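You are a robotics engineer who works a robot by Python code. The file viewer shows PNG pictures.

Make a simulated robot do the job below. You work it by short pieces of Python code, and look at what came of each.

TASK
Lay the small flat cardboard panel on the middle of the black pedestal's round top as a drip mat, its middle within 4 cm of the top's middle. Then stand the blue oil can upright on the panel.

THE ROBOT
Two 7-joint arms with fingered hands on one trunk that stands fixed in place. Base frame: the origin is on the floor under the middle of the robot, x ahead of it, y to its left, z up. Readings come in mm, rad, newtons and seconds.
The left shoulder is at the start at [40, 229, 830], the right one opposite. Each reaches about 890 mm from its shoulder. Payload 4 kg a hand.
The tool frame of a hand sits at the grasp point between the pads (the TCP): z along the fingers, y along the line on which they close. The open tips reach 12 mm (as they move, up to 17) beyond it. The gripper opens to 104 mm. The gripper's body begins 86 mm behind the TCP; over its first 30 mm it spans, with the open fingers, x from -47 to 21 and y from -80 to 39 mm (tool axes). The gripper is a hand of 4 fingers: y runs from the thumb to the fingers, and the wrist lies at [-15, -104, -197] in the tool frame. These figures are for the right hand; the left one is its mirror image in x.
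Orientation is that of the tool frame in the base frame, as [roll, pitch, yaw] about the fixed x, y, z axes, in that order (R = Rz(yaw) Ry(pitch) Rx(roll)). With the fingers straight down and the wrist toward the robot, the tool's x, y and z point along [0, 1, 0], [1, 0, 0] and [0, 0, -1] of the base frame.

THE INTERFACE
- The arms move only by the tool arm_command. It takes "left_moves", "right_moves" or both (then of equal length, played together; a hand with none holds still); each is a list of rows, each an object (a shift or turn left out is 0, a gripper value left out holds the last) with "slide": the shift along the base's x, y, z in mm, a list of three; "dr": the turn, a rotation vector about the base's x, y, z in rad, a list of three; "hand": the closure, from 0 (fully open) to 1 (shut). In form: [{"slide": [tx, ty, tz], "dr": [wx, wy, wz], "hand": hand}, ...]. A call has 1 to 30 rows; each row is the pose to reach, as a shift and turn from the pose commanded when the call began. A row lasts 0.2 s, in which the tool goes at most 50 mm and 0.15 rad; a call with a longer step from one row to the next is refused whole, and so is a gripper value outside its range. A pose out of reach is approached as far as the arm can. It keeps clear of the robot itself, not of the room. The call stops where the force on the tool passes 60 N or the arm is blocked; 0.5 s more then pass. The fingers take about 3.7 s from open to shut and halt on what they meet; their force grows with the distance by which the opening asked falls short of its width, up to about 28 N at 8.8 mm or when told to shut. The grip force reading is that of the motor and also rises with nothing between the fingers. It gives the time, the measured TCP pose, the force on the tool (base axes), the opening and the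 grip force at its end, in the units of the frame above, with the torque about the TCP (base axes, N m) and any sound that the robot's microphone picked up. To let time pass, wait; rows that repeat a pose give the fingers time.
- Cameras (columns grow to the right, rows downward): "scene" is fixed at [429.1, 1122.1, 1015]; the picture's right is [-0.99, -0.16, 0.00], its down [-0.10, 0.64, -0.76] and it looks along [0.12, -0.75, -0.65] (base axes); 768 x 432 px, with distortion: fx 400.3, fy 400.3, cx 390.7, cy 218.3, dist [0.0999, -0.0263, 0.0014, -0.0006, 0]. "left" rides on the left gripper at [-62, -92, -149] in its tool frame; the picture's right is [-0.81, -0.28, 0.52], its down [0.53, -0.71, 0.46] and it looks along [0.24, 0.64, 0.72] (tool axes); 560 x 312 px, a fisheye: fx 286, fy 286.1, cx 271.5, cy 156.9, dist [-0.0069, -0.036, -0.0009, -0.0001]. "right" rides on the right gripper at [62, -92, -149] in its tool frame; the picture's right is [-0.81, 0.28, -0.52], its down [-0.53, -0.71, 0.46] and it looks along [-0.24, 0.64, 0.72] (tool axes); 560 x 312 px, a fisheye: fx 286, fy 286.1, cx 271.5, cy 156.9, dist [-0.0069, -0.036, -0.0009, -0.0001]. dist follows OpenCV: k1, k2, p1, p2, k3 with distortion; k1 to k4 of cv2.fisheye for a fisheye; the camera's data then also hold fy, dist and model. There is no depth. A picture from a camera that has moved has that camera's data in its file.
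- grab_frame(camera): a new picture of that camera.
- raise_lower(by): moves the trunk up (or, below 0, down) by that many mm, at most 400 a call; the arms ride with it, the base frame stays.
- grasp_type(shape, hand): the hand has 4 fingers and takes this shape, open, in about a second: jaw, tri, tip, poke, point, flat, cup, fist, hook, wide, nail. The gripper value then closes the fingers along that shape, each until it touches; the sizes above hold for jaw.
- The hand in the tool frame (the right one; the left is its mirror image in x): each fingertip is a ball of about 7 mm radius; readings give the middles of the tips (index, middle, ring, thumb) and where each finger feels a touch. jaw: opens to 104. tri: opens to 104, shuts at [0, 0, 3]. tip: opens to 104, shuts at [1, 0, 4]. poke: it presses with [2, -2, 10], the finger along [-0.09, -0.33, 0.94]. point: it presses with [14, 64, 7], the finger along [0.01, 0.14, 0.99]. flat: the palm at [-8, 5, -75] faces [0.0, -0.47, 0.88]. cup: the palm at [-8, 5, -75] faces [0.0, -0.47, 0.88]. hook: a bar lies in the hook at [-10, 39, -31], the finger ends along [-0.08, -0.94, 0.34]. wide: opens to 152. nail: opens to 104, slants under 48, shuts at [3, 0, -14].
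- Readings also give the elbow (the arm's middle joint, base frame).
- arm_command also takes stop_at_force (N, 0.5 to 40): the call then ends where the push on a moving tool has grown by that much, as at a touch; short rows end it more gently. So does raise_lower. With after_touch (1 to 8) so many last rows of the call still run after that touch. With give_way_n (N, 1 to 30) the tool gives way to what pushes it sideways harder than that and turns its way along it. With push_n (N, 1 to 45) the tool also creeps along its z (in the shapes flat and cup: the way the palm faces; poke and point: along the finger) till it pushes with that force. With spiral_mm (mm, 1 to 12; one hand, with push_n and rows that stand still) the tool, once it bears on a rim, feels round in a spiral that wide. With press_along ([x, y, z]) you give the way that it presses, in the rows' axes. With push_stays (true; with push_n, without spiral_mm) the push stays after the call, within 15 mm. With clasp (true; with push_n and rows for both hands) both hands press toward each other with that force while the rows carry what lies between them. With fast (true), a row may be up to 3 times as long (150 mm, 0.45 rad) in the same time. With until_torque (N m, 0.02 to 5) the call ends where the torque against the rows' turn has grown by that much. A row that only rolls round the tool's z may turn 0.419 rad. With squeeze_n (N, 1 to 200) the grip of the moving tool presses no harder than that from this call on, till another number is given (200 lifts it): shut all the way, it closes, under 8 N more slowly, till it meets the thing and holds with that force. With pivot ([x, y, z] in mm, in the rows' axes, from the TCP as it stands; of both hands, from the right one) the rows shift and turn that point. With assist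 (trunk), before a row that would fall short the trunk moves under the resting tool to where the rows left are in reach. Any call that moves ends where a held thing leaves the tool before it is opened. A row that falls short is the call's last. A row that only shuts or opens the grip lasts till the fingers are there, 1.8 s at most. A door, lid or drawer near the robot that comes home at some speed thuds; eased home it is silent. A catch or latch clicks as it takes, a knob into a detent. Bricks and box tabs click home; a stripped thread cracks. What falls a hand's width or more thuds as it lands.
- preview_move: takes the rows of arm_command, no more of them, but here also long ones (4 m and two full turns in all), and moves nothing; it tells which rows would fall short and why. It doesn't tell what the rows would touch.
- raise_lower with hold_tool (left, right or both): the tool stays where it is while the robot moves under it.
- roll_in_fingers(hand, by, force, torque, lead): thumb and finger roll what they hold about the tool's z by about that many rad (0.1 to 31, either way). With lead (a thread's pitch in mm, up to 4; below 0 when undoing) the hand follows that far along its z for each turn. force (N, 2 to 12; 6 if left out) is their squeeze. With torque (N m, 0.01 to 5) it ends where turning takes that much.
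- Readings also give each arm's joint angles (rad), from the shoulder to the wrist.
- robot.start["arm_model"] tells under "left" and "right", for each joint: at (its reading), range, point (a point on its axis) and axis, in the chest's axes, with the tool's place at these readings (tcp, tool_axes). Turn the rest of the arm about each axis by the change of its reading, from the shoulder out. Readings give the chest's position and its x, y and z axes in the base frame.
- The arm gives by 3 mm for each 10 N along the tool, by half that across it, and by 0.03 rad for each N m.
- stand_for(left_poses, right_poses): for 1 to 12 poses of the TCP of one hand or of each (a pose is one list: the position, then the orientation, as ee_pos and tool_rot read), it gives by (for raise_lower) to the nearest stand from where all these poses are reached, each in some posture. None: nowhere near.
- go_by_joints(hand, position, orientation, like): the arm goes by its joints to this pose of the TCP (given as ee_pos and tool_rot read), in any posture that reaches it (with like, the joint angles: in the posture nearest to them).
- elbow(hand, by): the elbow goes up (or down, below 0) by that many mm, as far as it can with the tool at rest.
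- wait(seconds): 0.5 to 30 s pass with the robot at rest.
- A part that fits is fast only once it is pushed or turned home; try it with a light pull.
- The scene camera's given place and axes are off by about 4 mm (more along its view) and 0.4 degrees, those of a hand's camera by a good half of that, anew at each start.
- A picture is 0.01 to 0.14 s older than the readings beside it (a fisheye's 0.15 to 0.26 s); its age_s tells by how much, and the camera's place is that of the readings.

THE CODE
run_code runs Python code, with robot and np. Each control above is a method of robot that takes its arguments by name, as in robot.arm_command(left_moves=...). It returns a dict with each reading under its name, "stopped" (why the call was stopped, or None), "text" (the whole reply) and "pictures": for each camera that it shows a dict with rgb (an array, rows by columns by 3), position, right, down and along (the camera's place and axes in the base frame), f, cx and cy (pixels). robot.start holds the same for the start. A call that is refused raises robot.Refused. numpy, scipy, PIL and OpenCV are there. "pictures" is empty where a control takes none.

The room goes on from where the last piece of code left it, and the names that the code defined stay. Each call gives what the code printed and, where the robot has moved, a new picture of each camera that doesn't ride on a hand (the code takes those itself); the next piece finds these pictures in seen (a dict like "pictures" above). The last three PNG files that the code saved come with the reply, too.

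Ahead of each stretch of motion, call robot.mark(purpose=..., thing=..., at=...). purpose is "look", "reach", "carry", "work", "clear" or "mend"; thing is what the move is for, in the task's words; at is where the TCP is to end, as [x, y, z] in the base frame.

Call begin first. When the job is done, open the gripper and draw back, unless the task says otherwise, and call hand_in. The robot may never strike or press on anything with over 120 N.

Request:
begin()

```text
The code runs in /workdir/runs/start0.
clock: 0.0
left_ee_pos: [411.4, 472.3, 628.1]
left_tool_rot: [-3.141, -0.003, 1.574]
left_force: [0.4, -0.2, 0.4]
left_moment: [-0.01, -0.01, 0.02]
left_gripper_width: 103.6
left_grip_force: 0.0
left_shape: jaw
left_fingertips: [[-5.6, 59.1, 3.0], [11.1, 59.1, 4.1], [27.8, 60.1, 0.3], [0.1, -58.4, 2.6]]
left_joint angles: [-0.094, 0.929, 0.597, 2.169, 1.051, -1.623, 0.175]
left_elbow: [47.3, 518.2, 637.1]
right_ee_pos: [517.9, 76.5, 653.9]
right_tool_rot: [3.141, -0.001, 1.571]
right_force: [-0.3, -0.3, 0.8]
right_moment: [0.01, -0.01, 0.03]
right_gripper_width: 103.8
right_grip_force: 0.0
right_shape: jaw
right_fingertips: [[6.7, 57.8, 2.7], [-11.3, 59.3, 3.7], [-28.3, 59.3, 0.2], [0.7, -59.5, 2.1]]
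right_joint angles: [1.508, 0.157, -1.426, 1.78, -2.271, 1.714, -1.623]
right_elbow: [384.8, -252.4, 812.3]
trunk travel left (down, up): [-36.0, 471.0]
chest position: [11.9, 0.1, 829.2]
chest axes: [[0.9999, 0.0, -0.0134], [0.0, 1.0, 0.0], [0.0134, 0.0, 0.9999]]
at 0 s; pictures: scene
```

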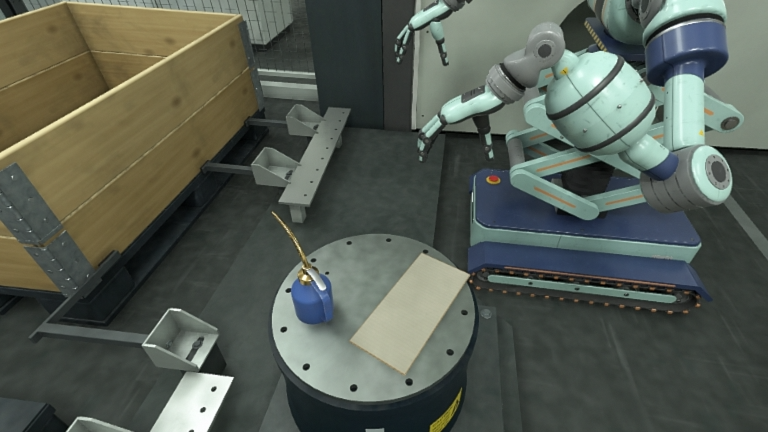

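```python
from PIL import Image
import cv2, json
print(robot.start.keys())
print(robot.start['arm_model'])
P={}
for c in ['scene','left','right']:
    r=robot.grab_frame(camera=c)
    p=r['pictures'][c]; P[c]=p
    print(c,{k:v for k,v in p.items() if k!='rgb'})
Image.fromarray(P['scene']['rgb']).crop((240,190,520,432)).resize((1400,1210),Image.BICUBIC).save('s.png')
Image.fromarray(P['left']['rgb']).resize((1120,624),Image.BICUBIC).save('l.png')
Image.fromarray(P['right']['rgb']).resize((1120,624),Image.BICUBIC).save('r.png')
```

```text
dict_keys(['stopped', 'text', 'clock', 'left_ee_pos', 'left_tool_rot', 'left_force', 'left_moment', 'left_gripper_width', 'left_grip_force', 'left_shape', 'left_fingertips', 'left_joint angles', 'left_elbow', 'right_ee_pos', 'right_tool_rot', 'right_force', 'right_moment', 'right_gripper_width', 'right_grip_force', 'right_shape', 'right_fingertips', 'right_joint angles', 'right_elbow', 'trunk travel left (down, up)', 'chest position', 'chest axes', 'pictures', 'arm_model'])
{'left': {'at': [-0.09338, 0.92869, 0.59708, 2.16944, 1.05104, -1.62368, 0.17418], 'range': [[-1.15192, 2.96706], [-0.40143, 2.56563], [-2.56563, 2.56563], [0.03491, 2.51327], [-2.86234, 2.86234], [-2.00713, 2.00713], [-3.00197, 3.00197]], 'point': [[28.9, 157.9, 0.7], [28.9, 228.9, 0.7], [23.9, 311.6, -61.0], [38.5, 515.0, -193.3], [126.6, 523.4, -135.8], [284.8, 486.3, 4.2], [319.0, 486.4, -38.9]], 'axis': [[0.0, -1.0, 0.0], [0.9968, 0.0, -0.08], [0.0479, -0.8009, 0.5969], [0.5075, -0.4952, -0.7052], [-0.7377, 0.1733, -0.6525], [-0.1345, -0.9849, -0.1095], [-0.6217, -0.0022, 0.7832]], 'slides': [False, False, False, False, False, False, False], 'tcp': [394.2, 471.8, -190.4], 'tool_axes': [[-0.0012, 1.0, 0.0018], [0.9997, 0.0012, 0.0252], [0.0252, 0.0018, -0.9997]]},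 'right': {'at': [1.50762, 0.15621, -1.42646, 1.78058, -2.2705, 1.71339, -1.62298], 'range': [[-1.15192, 2.96706], [-0.40143, 2.56563], [-2.56563, 2.56563], [0.03491, 2.51327], [-2.86234, 2.86234], [-2.00713, 2.00713], [-3.00197, 3.00197]], 'point': [[28.9, -158.0, 0.7], [28.9, -228.9, 0.7], [130.8, -245.0, -4.4], [373.7, -252.8, -12.1], [399.2, -151.5, 1.8], [388.9, 60.6, 32.5], [423.1, 60.6, -10.5]], 'axis': [[0.0, -1.0, 0.0], [-0.0498, 0.0, -0.9988], [0.9866, -0.1556, -0.0492], [0.0269, -0.1421, 0.9895], [-0.048, 0.9885, 0.1433], [-0.7812, 0.0522, -0.6221], [0.6229, -0.0001, -0.7823]], 'slides': [False, False, False, False, False, False, False], 'tcp': [498.6, 75.6, -161.9], 'tool_axes': [[0.0, 1.0, 0.0], [0.9996, 0.0, 0.0267], [0.0267, 0.0, -0.9996]]}}
scene {'position': array([ 429.1, 1122.1, 1015. ]), 'right': array([-0.9873, -0.1588,  0.    ]), 'down': array([-0.103 ,  0.6405, -0.761 ]), 'along': array([ 0.1209, -0.7514, -0.6487]), 'f': 400.3, 'cx': 390.7, 'cy': 218.3, 'fy': 400.3, 'dist': array([ 0.0999, -0.0263,  0.0014, -0.0006,  0.    ]), 'model': 'radial', 'age_s': 0.106}
left {'position': array([318.7, 409.7, 777.2]), 'right': array([-0.2742, -0.8098, -0.5187]), 'down': array([-0.7133,  0.533 , -0.4551]), 'along': array([ 0.6449,  0.2452, -0.7238]), 'f': 286.0, 'cx': 271.5, 'cy': 156.9, 'fy': 286.1, 'dist': array([-0.0069, -0.036 , -0.0009, -0.0001]), 'model': 'fisheye', 'age_s': 0.185}
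right {'position': array([423.6, 136.7, 803.5]), 'right': array([ 0.2759, -0.81  ,  0.5175]), 'down': array([-0.7132, -0.5334, -0.4547]), 'along': array([ 0.6444, -0.2437, -0.7248]), 'f': 286.0, 'cx': 271.5, 'cy': 156.9, 'fy': 286.1, 'dist': array([-0.0069, -0.036 , -0.0009, -0.0001]), 'model': 'fisheye', 'age_s': 0.176}
at 0 s; pictures: s.png, l.png, r.png
```

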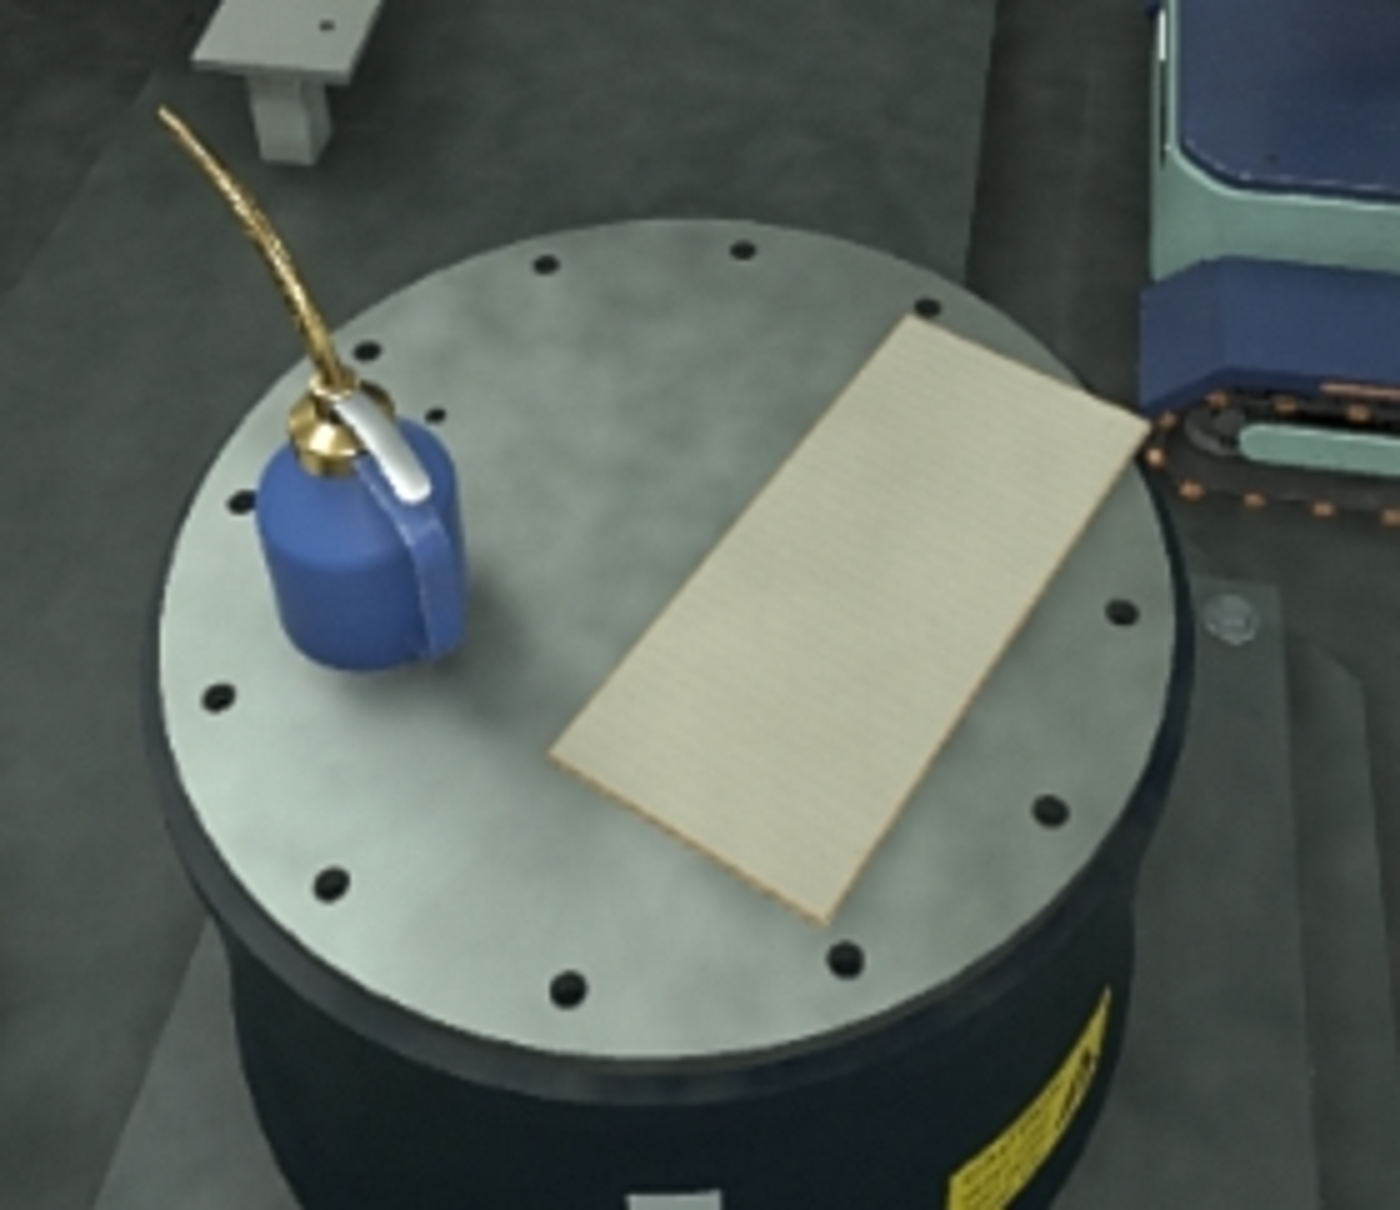

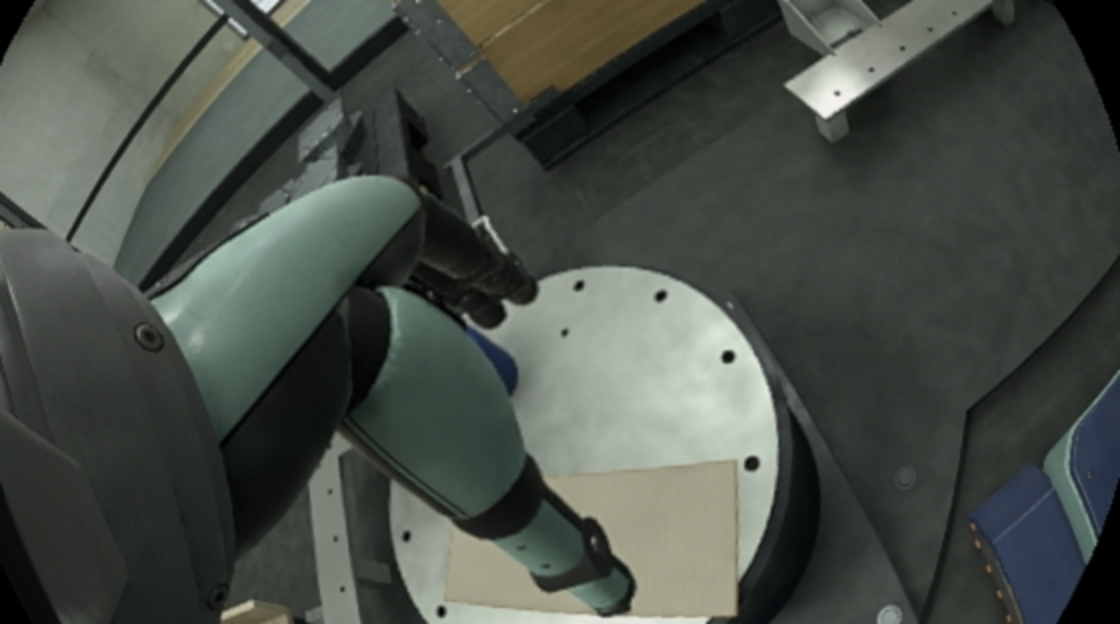

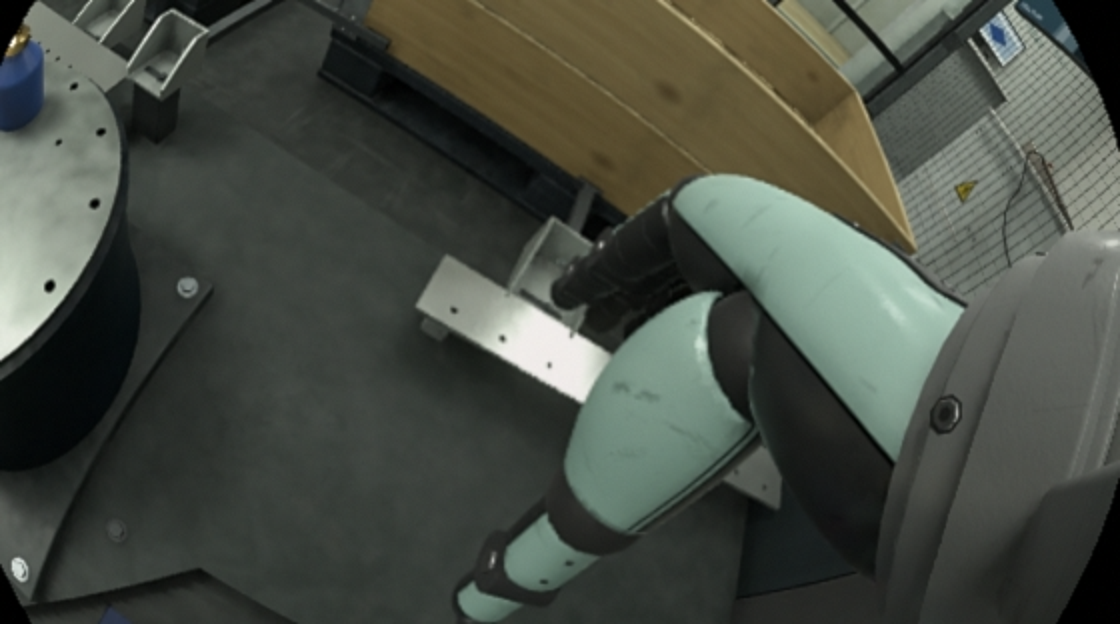

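```python
from scipy.spatial.transform import Rotation as Rot
from scipy.optimize import least_squares
def Kof(p): return np.array([[p['f'],0,p['cx']],[0,p['fy'],p['cy']],[0,0,1.]])
def Rof(p): return np.stack([p['right'],p['down'],p['along']],1)
def ray(p,uv):
    pt=np.array(uv,float).reshape(1,1,2)
    if p['model']=='fisheye': n=cv2.fisheye.undistortPoints(pt,Kof(p),np.array(p['dist'],float).reshape(4,1))
    else: n=cv2.undistortPoints(pt,Kof(p),np.array(p['dist'],float))
    d=Rof(p)@np.array([n[0,0,0],n[0,0,1],1.]); return np.array(p['position'],float),d/np.linalg.norm(d)
def proj(p,X):
    X=np.atleast_2d(np.array(X,float)); c=(X-p['position'])@Rof(p)
    if p['model']=='fisheye': uv,_=cv2.fisheye.projectPoints(c.reshape(-1,1,3),np.zeros(3),np.zeros(3),Kof(p),np.array(p['dist'],float).reshape(4,1))
    else: uv,_=cv2.projectPoints(c.reshape(-1,1,3),np.zeros(3),np.zeros(3),Kof(p),np.array(p['dist'],float))
    return uv.reshape(-1,2)
def onz(p,uv,z):
    o,d=ray(p,uv); return o+d*(z-o[2])/d[2]
def tri(obs):
    A=np.zeros((3,3));b=np.zeros(3);rs=[ray(p,uv) for p,uv in obs]
    for o,d in rs:
        M=np.eye(3)-np.outer(d,d);A+=M;b+=M@o
    X=np.linalg.solve(A,b)
    return X,[round(float(np.linalg.norm(np.cross(X-o,d))),1) for o,d in rs]
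def blob(p,uv,r=4):
    g=p['rgb'].astype(float).mean(2); u,v=int(round(uv[0])),int(round(uv[1]))
    w=g[v-r:v+r+1,u-r:u+r+1]; t=np.median(w); ww=np.clip(t-w-0.2*(t-w.min()),0,None)
    ys,xs=np.mgrid[v-r:v+r+1,u-r:u+r+1]
    return np.array([(xs*ww).sum()/ww.sum(),(ys*ww).sum()/ww.sum()])
def S(x,y): return (240+(x+.5)/5-.5,190+(y+.5)/5-.5)
def H(x,y): return ((x+.5)/2-.5,(y+.5)/2-.5)
np.set_printoptions(precision=1,suppress=True)
sc,lc,rc=P['scene'],P['left'],P['right']
for nm,s,l,r in [('h1',(927,307),(752,463),None),('h2',(742,250),(728,357),(50,286)),('h3',(545,264),(660,296),(94,204)),('h4',(367,351),(579,286),(101,132)),('sm',(435,414),(565,332),(58,142))]:
    obs=[(sc,blob(sc,S(*s))),(lc,blob(lc,H(*l),5))]
    print(nm,*tri(obs))
    if r: 
        obs.append((rc,blob(rc,H(*r),5))); print('   ',*tri(obs))
for nm,s,l in [('c1',(910,313),(737,460)),('c2',(1150,424),(737,615)),('c3',(826,921),(446,600))]:
    print(nm,*tri([(sc,S(*s)),(lc,H(*l))]))
```

```text
h1 [457.5 442.7 338.1] [2.0, 2.0]
h2 [550.7 417.4 338.4] [2.3, 2.3]
    [550.1 416.5 337. ] [1.4, 3.5, 2.3]
h3 [643.7 442.5 339.2] [2.7, 2.7]
    [643.6 441.5 337.5] [2.0, 3.7, 1.9]
h4 [712.5 510.9 338.3] [3.1, 3.1]
    [712.5 510.3 337. ] [2.5, 3.9, 1.6]
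sm [670.3 545.  338.2] [3.0, 3.0]
    [670.  544.4 336.8] [2.2, 3.9, 2.0]
c1 [464.9 451.2 341.8] [1.9, 1.9]
c2 [352.9 501.4 339.7] [1.7, 1.7]
c3 [465.5 754.4 341.5] [2.6, 2.6]
at 0 s; pictures: none, as the robot has not moved
```

```python
ZT=338
hs=[(927,307),(742,250),(545,264),(367,351),(218,697),(331,884),(568,989),(846,960),(1050,811),(1121,612)]
Hs=np.array([onz(sc,blob(sc,S(*h),5),ZT) for h in hs]);print(Hs)
def circ(X):
    f=lambda c:np.hypot(X[:,0]-c[0],X[:,1]-c[1])-c[2]
    r=least_squares(f,[*X[:,:2].mean(0),100]);return r.x,r.fun
print(circ(Hs))
rim=[(680,219),(160,640),(650,1056),(1177,600),(330,946),(1000,930),(480,250)]
print(circ(np.array([onz(sc,S(*h),ZT) for h in rim])))
C=np.array([onz(sc,S(*h),ZT+3) for h in [(910,313),(1150,424),(826,919),(548,752)]]);print(C,C.mean(0))
print([np.linalg.norm(C[i]-C[(i+1)%4]) for i in range(4)])
Image.fromarray(sc['rgb']).crop((262,202,352,332)).resize((900,1300),Image.LANCZOS).save('s.png')
Image.fromarray(rc['rgb']).crop((0,0,80,80)).resize((800,800),Image.LANCZOS).save('r.png')
Image.fromarray(lc['rgb']).crop((180,100,300,220)).resize((960,960),Image.LANCZOS).save('l.png')
```

```text
[[455.5 443.3 338. ]
 [548.7 418.7 338. ]
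 [642.9 441.9 338. ]
 [710.4 515.1 338. ]
 [708.8 699.1 338. ]
 [640.6 766.9 338. ]
 [547.6 791.6 338. ]
 [454.5 766.3 338. ]
 [386.5 697.7 338. ]
 [361.7 604.3 338. ]]
(array([548.1, 604.8, 186.5]), array([-0.4, -0.5,  1.9, -1.2, -0.2,  0. ,  0.2,  0.1, -0. , -0. ]))
(array([547.8, 602.8, 206.6]), array([-2. ,  0.9,  2.1,  1.6, -2. , -2. ,  1.4]))
[[463.2 451.5 341. ]
 [351.4 502.9 341. ]
 [463.  754.2 341. ]
 [575.9 705.4 341. ]] [463.4 603.5 341. ]
[np.float64(123.02230439760751), np.float64(274.9569972483254), np.float64(122.99533514449465), np.float64(277.79405286223107)]
at 0 s; pictures: s.png, r.png, l.png
```

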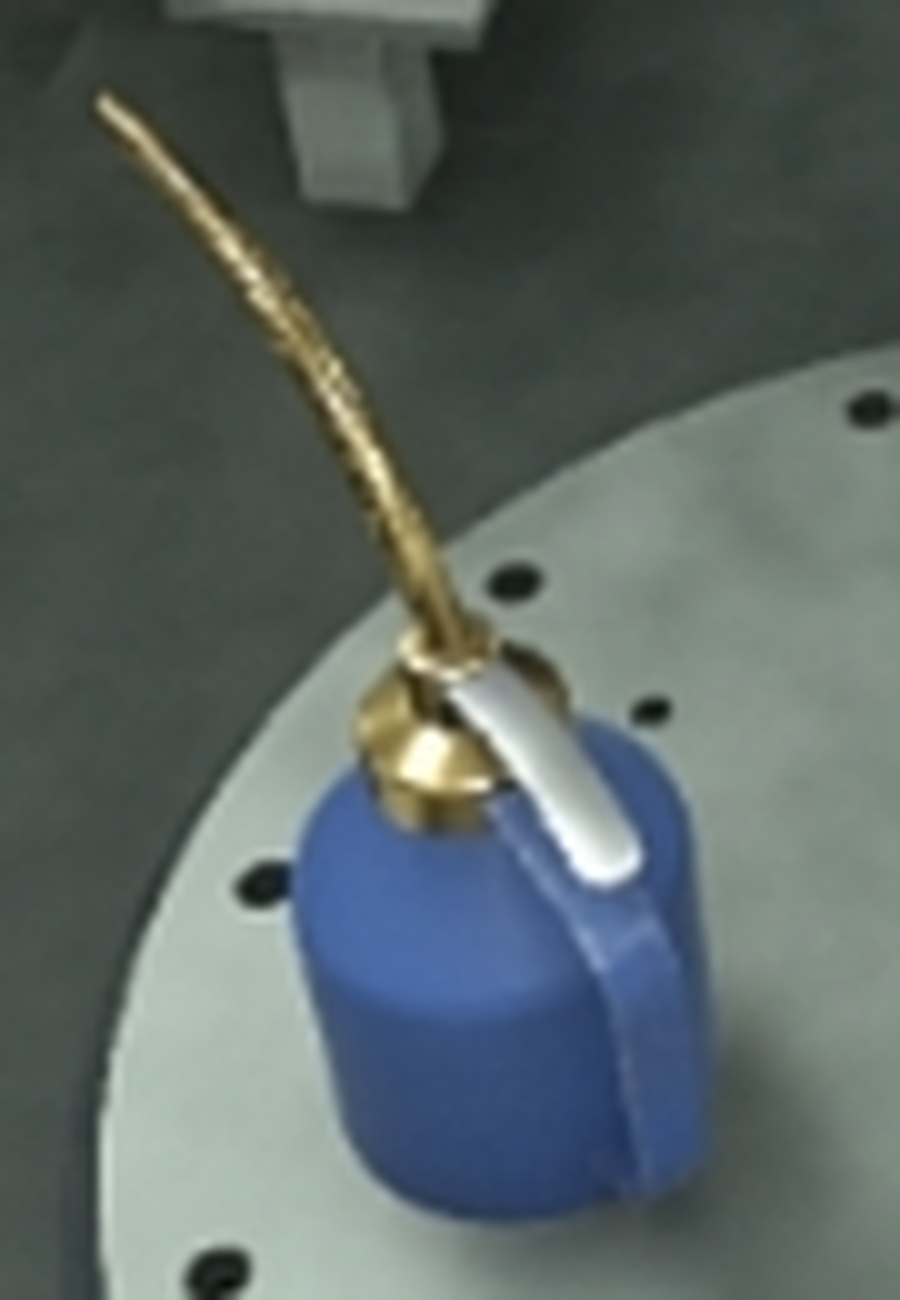

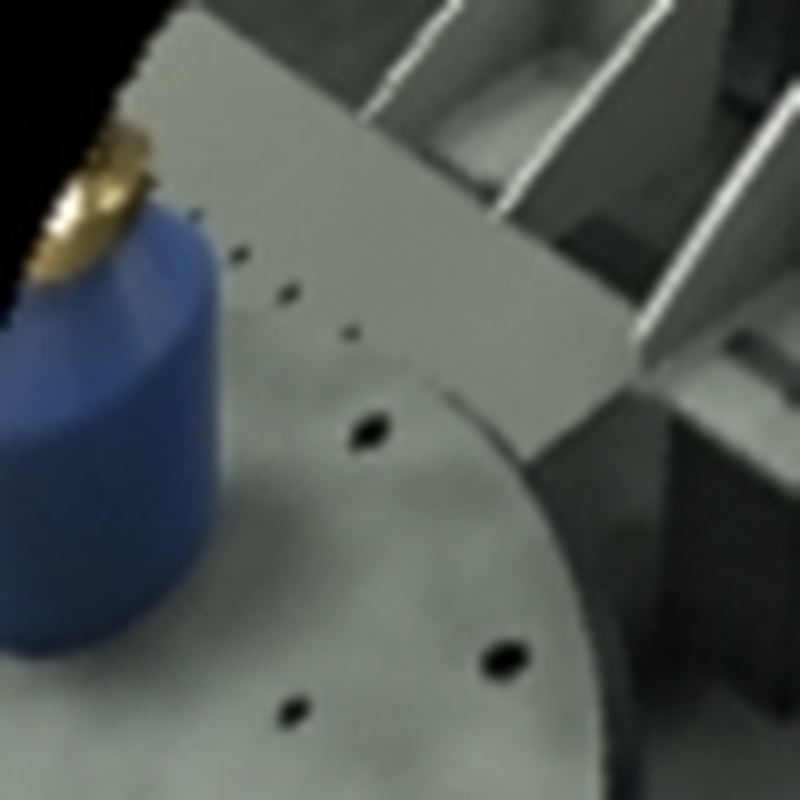

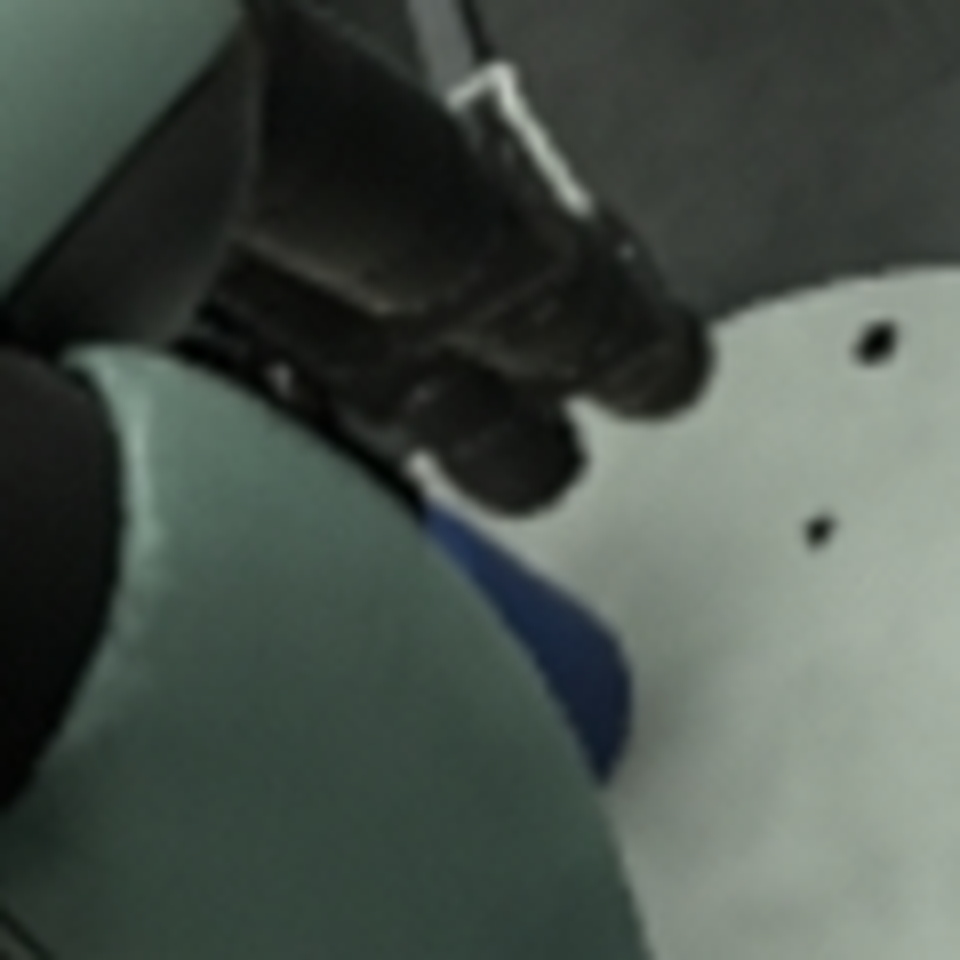

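```python
def S2(x,y): return (262+(x+.5)/10-.5,202+(y+.5)/10-.5)
def R2(x,y): return ((x+.5)/10-.5,(y+.5)/10-.5)
def L2(x,y): return (180+(x+.5)/8-.5,100+(y+.5)/8-.5)
b=np.array([onz(sc,S2(*q),ZT) for q in [(352,1130),(385,1180),(430,1208),(490,1222),(550,1218),(600,1203)]]);print(b)
b2=np.array([onz(rc,R2(*q),ZT) for q in [(10,652),(60,655),(120,628),(180,575),(212,520)]]);print(b2)
b3=np.array([onz(lc,L2(*q),ZT) for q in [(622,640),(633,690),(626,740),(606,785)]]);print(b3)
print(circ(b),circ(np.vstack([b,b2,b3])))
for nm,c,q in [('sm',rc,R2(293,711)),('sm',lc,L2(819,531)),('sm',sc,S2(651,711)),('h5',rc,R2(370,431)),('h5',sc,S2(264,884))]: print(nm,onz(c,q,ZT))
```

```text
[[694.7 663.  338. ]
 [684.2 673.5 338. ]
 [673.2 678.4 338. ]
 [660.5 679.8 338. ]
 [649.2 677.2 338. ]
 [640.4 672.4 338. ]]
[[628.7 633.  338. ]
 [637.5 617.1 338. ]
 [653.1 608.  338. ]
 [673.3 607.1 338. ]
 [689.4 615.1 338. ]]
[[678.8 605.8 338. ]
 [662.7 607.2 338. ]
 [650.2 613.3 338. ]
 [641.3 622.5 338. ]]
(array([663.1, 641.7,  38.1]), array([ 0. , -0. , -0. ,  0.1, -0. , -0. ])) (array([665.4, 643.3,  36.6]), array([-1.3, -1.1, -0.6,  0.2,  1. ,  1.7,  1.6,  1.7,  0.9,  0.4,  0.4,
        3.2, -0.4, -3. , -4.8]))
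sm [667.3 542.  338. ]
sm [673.9 544.6 338. ]
sm [667.1 545.9 338. ]
h5 [735.  601.4 338. ]
h5 [734.6 605.7 338. ]
at 0 s; pictures: none, as the robot has not moved
```

```python
cc=np.array([663.1,641.7])
def axis_h(p,uv):
    o,d=ray(p,uv); t=((cc-o[:2])@d[:2])/(d[:2]@d[:2]); X=o+t*d; return X
for nm,q in [('spout base',(450,650)),('cap',(462,715)),('shoulder',(495,860))]: print(nm,axis_h(sc,S2(*q)))
a=onz(sc,S2(592,958),430);b=onz(sc,S2(660,925),430);print(a,b,np.degrees(np.arctan2(*(b-a)[[1,0]])))
def onplane(p,uv,az):
    u=np.array([np.cos(az),np.sin(az),0]);n=np.array([-u[1],u[0],0]);o,d=ray(p,uv);c=np.array([*cc,ZT])
    X=o+d*((c-o)@n)/(d@n);return np.array([(X-c)@u,X[2]-ZT])
for az in [125,130,135,140,145,150]:
    print(az,[ (nm,onplane(sc,S2(*q),np.radians(az)).round()) for nm,q in [('levertip',(612,880)),('hknee',(626,940)),('hout',(650,1000)),('hlow',(675,1185)),('spmid',(320,360)),('sptip',(100,95))]])
im=np.array(Image.fromarray(sc['rgb']).crop((262,202,352,332)).resize((900,1300),Image.LANCZOS))
t=np.linspace(0,2*np.pi,60)
for r_,h in [(38,0),(38,76),(19,103),(19,112)]:
    uv=proj(sc,np.stack([cc[0]+r_*np.cos(t),cc[1]+r_*np.sin(t),0*t+ZT+h],1))
    q=((uv-[262,202]+.5)*10).astype(np.int32);cv2.polylines(im,[q],True,(255,0,0),1)
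Image.fromarray(im).save('s.png')
```

```text
spout base [664.5 642.4 461.8]
cap [664.6 642.4 444. ]
shoulder [663.7 642.  401.8]
[628.5 683.3 430. ] [618.4 674.2 430. ] -137.75851589948664
125 [('levertip', array([106., 173.])), ('hknee', array([109., 161.])), ('hout', array([120., 159.])), ('hlow', array([117., 106.])), ('spmid', array([-102.,  111.])), ('sptip', array([-437.,  -67.]))]
130 [('levertip', array([ 74., 134.])), ('hknee', array([ 76., 121.])), ('hout', array([ 85., 113.])), ('hlow', array([82., 57.])), ('spmid', array([-62., 147.])), ('sptip', array([-219.,  102.]))]
135 [('levertip', array([ 57., 113.])), ('hknee', array([59., 98.])), ('hout', array([66., 88.])), ('hlow', array([64., 31.])), ('spmid', array([-45., 163.])), ('sptip', array([-147.,  159.]))]
140 [('levertip', array([ 47., 100.])), ('hknee', array([48., 84.])), ('hout', array([54., 73.])), ('hlow', array([52., 14.])), ('spmid', array([-35., 172.])), ('sptip', array([-111.,  188.]))]
145 [('levertip', array([40., 91.])), ('hknee', array([41., 75.])), ('hout', array([46., 61.])), ('hlow', array([45.,  2.])), ('spmid', array([-29., 178.])), ('sptip', array([-90., 205.]))]
150 [('levertip', array([35., 84.])), ('hknee', array([36., 67.])), ('hout', array([41., 53.])), ('hlow', array([39., -7.])), ('spmid', array([-25., 182.])), ('sptip', array([-76., 217.]))]
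at 0 s; pictures: s.png
```

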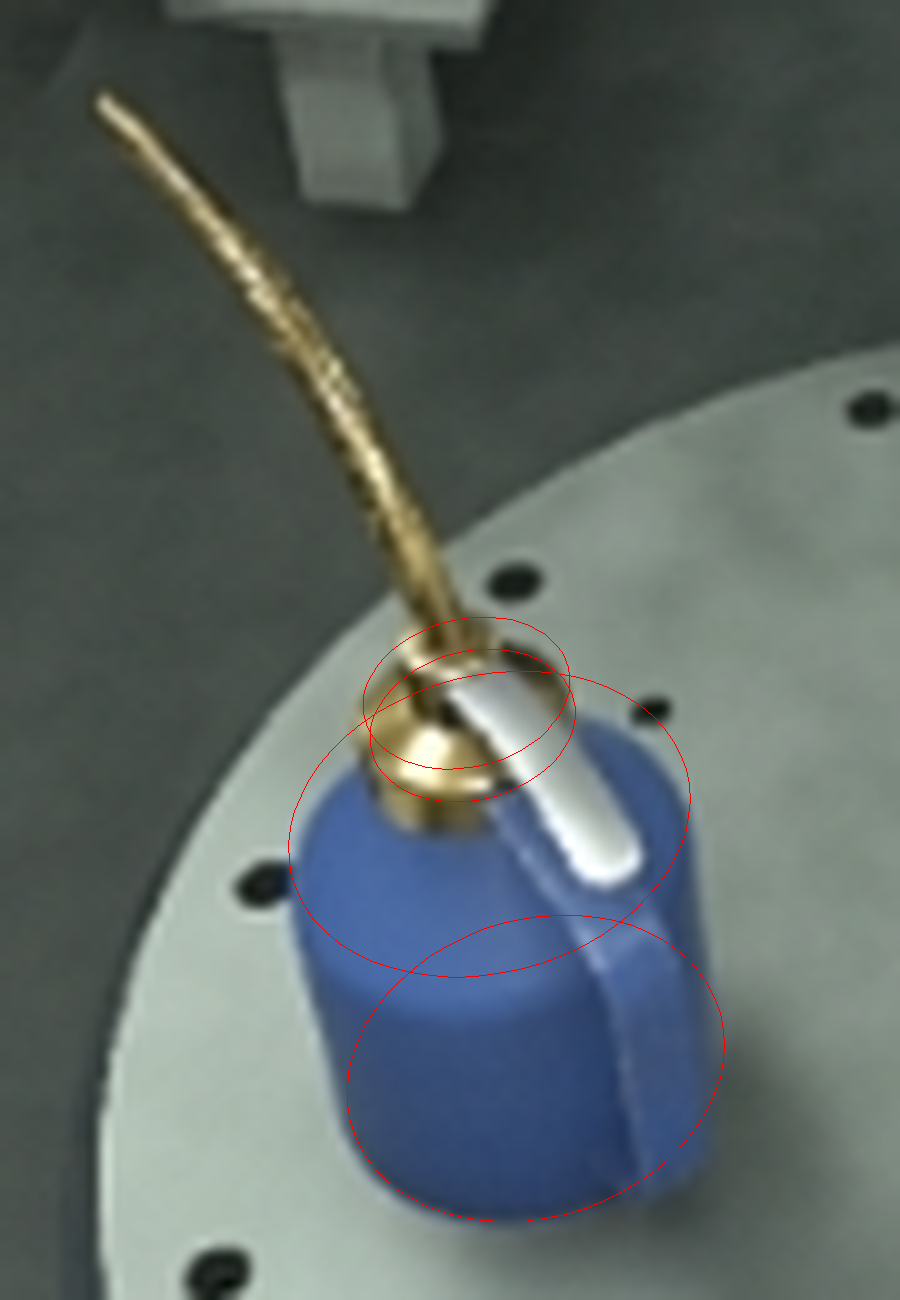

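```python
def Rtool(az,el):
    az,el=np.radians([az,el]);z=np.array([np.cos(az)*np.cos(el),np.sin(az)*np.cos(el),np.sin(el)]);y=np.array([np.sin(az),-np.cos(az),0]);return Rot.from_matrix(np.stack([np.cross(y,z),y,z],1))
def pose(r): return np.array(r['left_ee_pos'],float),Rot.from_euler('xyz',r['left_tool_rot'])
def rows(p0,R0,wps): return [dict(slide=[float(v) for v in np.array(p)-p0],dr=[float(v) for v in (R*R0.inv()).as_rotvec()]) for p,R in wps]
p0,R0=pose(robot.start)
for az in [70,78,85]:
  for el in [-28,-35]:
    R=Rtool(az,el);p=np.array([665,642,376.])
    w=p+R.apply([15,-104,-197])
    s=robot.stand_for(left_poses=[[*map(float,p),*map(float,R.as_euler('xyz'))]])
    print(az,el,w,np.linalg.norm(w-[40,229,830]).round(),s['text'])
Rg=Rtool(78,-35);pg=np.array([665,642,376.])
w=[([446,579,380],Rtool(120,-90)),([446,579,352],Rtool(120,-90)),([530,578,352],Rtool(134,-90)),([535,570,390],Rtool(125,-85)),(pg-Rg.apply([0,0,80]),Rg),(pg,Rg),(pg+[0,0,25],Rg),([548,605,380],Rg)]
print(robot.preview_move(left_moves=rows(p0,R0,w))['text'])
```

```text
70 -28 [510.2 520.7 481.7] 654.0 by: None
70 -35 [515.  534.  501.3] 653.0 by: None
78 -28 [528.6 500.4 481.7] 659.0 by: None
78 -35 [531.5 514.2 501.3] 656.0 by: None
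85 -28 [546.8 484.8 481.7] 666.0 by: None
85 -35 [548.1 498.9 501.3] 663.0 by: None
every row is in reach
left fingertips at the last pose, as now bent (base frame): [[603.0, 592.0, 374.0], [606.0, 602.0, 387.0], [608.0, 608.0, 404.0], [489.0, 619.0, 380.0]]
at 0 s; pictures: scene
```

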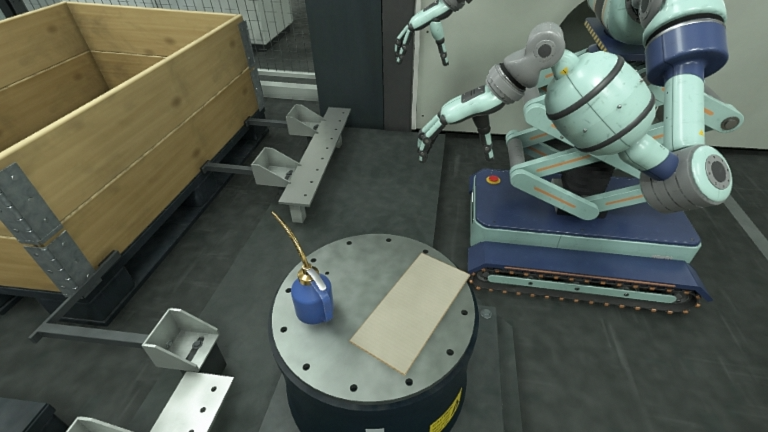

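```python
AM=robot.start['arm_model']['left']
def fk(q,chest,cax):
    R=np.eye(3);t=np.zeros(3);pts=[]
    for i in range(7):
        a=np.array(AM['axis'][i]);pt=np.array(AM['point'][i]);pts.append(R@pt+t)
        Ri=Rot.from_rotvec(a/np.linalg.norm(a)*(q[i]-AM['at'][i])).as_matrix()
        t=R@(pt-Ri@pt)+t;R=R@Ri
    Cx=np.array(cax).T
    return Cx@(R@np.array(AM['tcp'])+t)+chest,Cx@R@np.array(AM['tool_axes']).T,np.array(pts)@Cx.T+chest
ch=np.array(robot.start['chest position']);cax=robot.start['chest axes']
print(fk(AM['at'],ch,cax)[0],p0)
lo,hi=np.array(AM['range']).T
def ik(p,R,q0,chest):
    def f(q):
        a,b,_=fk(q,chest,cax);return np.r_[a-p,200*(Rot.from_matrix(b)*R.inv()).as_rotvec(),0.3*(q-q0)]
    r=least_squares(f,q0,bounds=(lo,hi));return r.x,np.linalg.norm(r.fun[:6])
for dz in [0,-30]:
    q=np.array(AM['at'])
    for p,R in w:
        q,e=ik(np.array(p,float),R,q,ch+[0,0,dz]);print(dz,np.round(p),[round(float(v),2) for v in q],round(e,1))
for ex in [10,20,30]:
    print(ex,robot.preview_move(left_moves=rows(p0,R0,w[:6]+[(pg+[ex,0,0],Rg)]))['text'])
for ex in [-10,-20,-40]:
    print(ex,robot.stand_for(left_poses=[[*map(float,pg+[ex,0,0]),*map(float,Rg.as_euler('xyz'))]])['text'])
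```

```text
[403.5 471.9 633.5] [411.4 472.3 628.1]
0 [446 579 380] [-0.08, 0.63, 0.35, 1.6, 0.45, -1.1, 0.29] 0.0
0 [446 579 352] [-0.07, 0.6, 0.33, 1.53, 0.43, -1.02, 0.27] 0.0
0 [530 578 352] [0.27, 0.51, 0.21, 1.26, 0.12, -1.08, 0.5] 0.0
0 [535 570 390] [0.28, 0.56, 0.16, 1.36, 0.18, -1.17, 0.37] 0.0
0 [651. 578. 422.] [0.51, 0.61, -0.32, 1.09, -0.19, -0.69, -0.13] 0.0
0 [665. 642. 376.] [0.74, 0.54, -0.33, 0.49, -0.33, -0.29, -0.08] 0.0
0 [665. 642. 401.] [0.68, 0.6, -0.37, 0.67, -0.17, -0.41, -0.17] 0.0
0 [548 605 380] [0.13, 0.71, -0.16, 1.35, -0.23, -0.66, -0.03] 0.0
-30 [446 579 380] [-0.08, 0.66, 0.36, 1.66, 0.48, -1.17, 0.31] 0.0
-30 [446 579 352] [-0.08, 0.64, 0.34, 1.6, 0.45, -1.1, 0.3] 0.0
-30 [530 578 352] [0.27, 0.54, 0.2, 1.34, 0.15, -1.16, 0.52] 0.0
-30 [535 570 390] [0.28, 0.6, 0.15, 1.43, 0.22, -1.24, 0.39] 0.0
-30 [651. 578. 422.] [0.51, 0.66, -0.34, 1.18, -0.12, -0.76, -0.16] 0.0
-30 [665. 642. 376.] [0.67, 0.61, -0.37, 0.7, -0.15, -0.43, -0.18] 0.0
-30 [665. 642. 401.] [0.65, 0.66, -0.38, 0.82, -0.07, -0.51, -0.23] 0.0
-30 [548 605 380] [0.12, 0.76, -0.16, 1.44, -0.15, -0.73, -0.06] 0.0
10 every row is in reach
left fingertips at the last pose, as now bent (base frame): [[730.0, 629.0, 370.0], [733.0, 639.0, 383.0], [735.0, 645.0, 400.0], [616.0, 656.0, 376.0]]
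20 left hand would fall short: row 7 (row 7: the arm is stretched; short by 7.0 mm and 0.0 rad; no clear posture reaches the last pose from here; with assist the robot looks for a place from which the rows are in reach)
left fingertips at the last pose, as now bent (base frame): [[740.0, 629.0, 370.0], [743.0, 639.0, 383.0], [745.0, 645.0, 400.0], [626.0, 656.0, 376.0]]
30 left hand would fall short: row 7 (row 7: the arm is stretched; short by 17.0 mm and 0.0 rad; no clear posture reaches the last pose from here; with assist the robot looks for a place from which the rows are in reach)
left fingertips at the last pose, as now bent (base frame): [[750.0, 629.0, 370.0], [753.0, 639.0, 383.0], [755.0, 645.0, 400.0], [636.0, 656.0, 376.0]]
-10 by: None
-20 by: None
-40 by: 0.0
at 0 s; pictures: scene
```

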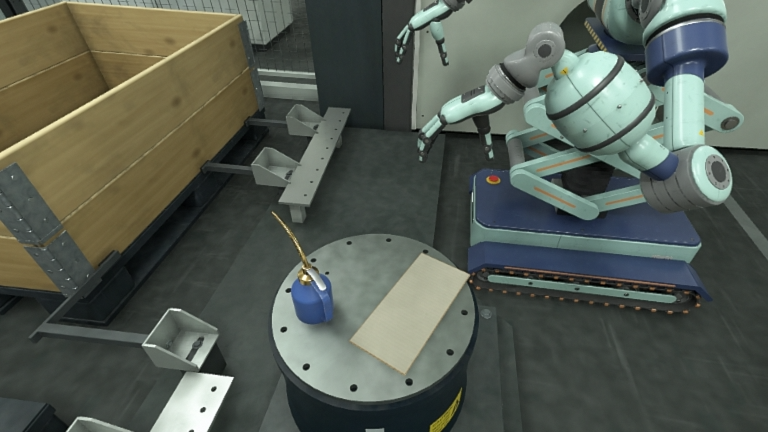

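```python
from scipy.spatial.transform import Slerp
def ease(n): 
    t=np.arange(1,n+1)/n; return 0.5-0.5*np.cos(np.pi*t)
def line(pa,Ra,pb,Rb,n):
    sl=Slerp([0,1],Rot.concatenate([Ra,Rb]));pa=np.array(pa,float);pb=np.array(pb,float)
    return [(pa+(pb-pa)*s,sl(min(s,1))) for s in ease(n)]
R1=Rtool(120,-90)*Rot.from_rotvec([-0.008,0,0]);p1=np.array([446,579,365.])
print(R1.apply(robot.start['left_fingertips'])+p1)
robot.mark(purpose='reach',thing='cardboard panel',at=[446,579,352])
r=robot.arm_command(left_moves=rows(p0,R0,line(p0,R0,p1,R1,11)));print(r['text'])
def snap():
    global sc,lc
    sc=robot.grab_frame(camera='scene')['pictures']['scene'];lc=robot.grab_frame(camera='left')['pictures']['left']
    Image.fromarray(sc['rgb']).crop((240,190,520,432)).resize((1400,1210),Image.BICUBIC).save('s.png')
    Image.fromarray(lc['rgb']).resize((1680,936),Image.BICUBIC).save('l.png')
    return sc,lc
V1=snap()
```

```text
[[500.  603.7 362.5]
 [491.7 618.2 361.4]
 [484.1 633.1 365.2]
 [395.4 549.9 361.9]]
clock: 3.3
left_ee_pos: [442.9, 578.1, 367.0]
left_tool_rot: [3.132, -0.001, 2.096]
left_force: [0.1, 0.6, -0.5]
left_moment: [0.03, 0.02, -0.01]
left_gripper_width: 103.6
left_grip_force: 0.0
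left_shape: jaw
left_fingertips: [[-5.6, 59.1, 3.0], [11.1, 59.1, 4.1], [27.8, 60.1, 0.3], [0.1, -58.4, 2.6]]
left_joint angles: [-0.11, 0.606, 0.367, 1.606, 0.442, -1.054, 0.281]
left_elbow: [37.5, 432.4, 551.9]
right_ee_pos: [518.0, 76.4, 654.1]
right_tool_rot: [3.141, -0.001, 1.571]
right_force: [0.4, -0.2, -0.8]
right_moment: [0.04, 0.0, 0.04]
right_gripper_width: 103.8
right_grip_force: 0.0
right_shape: jaw
right_fingertips: [[6.7, 57.8, 2.7], [-11.3, 59.3, 3.7], [-28.3, 59.3, 0.2], [0.7, -59.5, 2.1]]
right_joint angles: [1.508, 0.157, -1.426, 1.78, -2.269, 1.714, -1.623]
right_elbow: [384.8, -252.4, 812.3]
left joints allow a turn about the tool's z of: [1.92, -2.618]
trunk travel left (down, up): [-36.0, 471.0]
chest position: [11.9, 0.1, 829.2]
chest axes: [[0.9999, 0.0, -0.0134], [0.0, 1.0, 0.0], [0.0134, 0.0, 0.9999]]
at 3 s; pictures: scene, s.png, l.png
```

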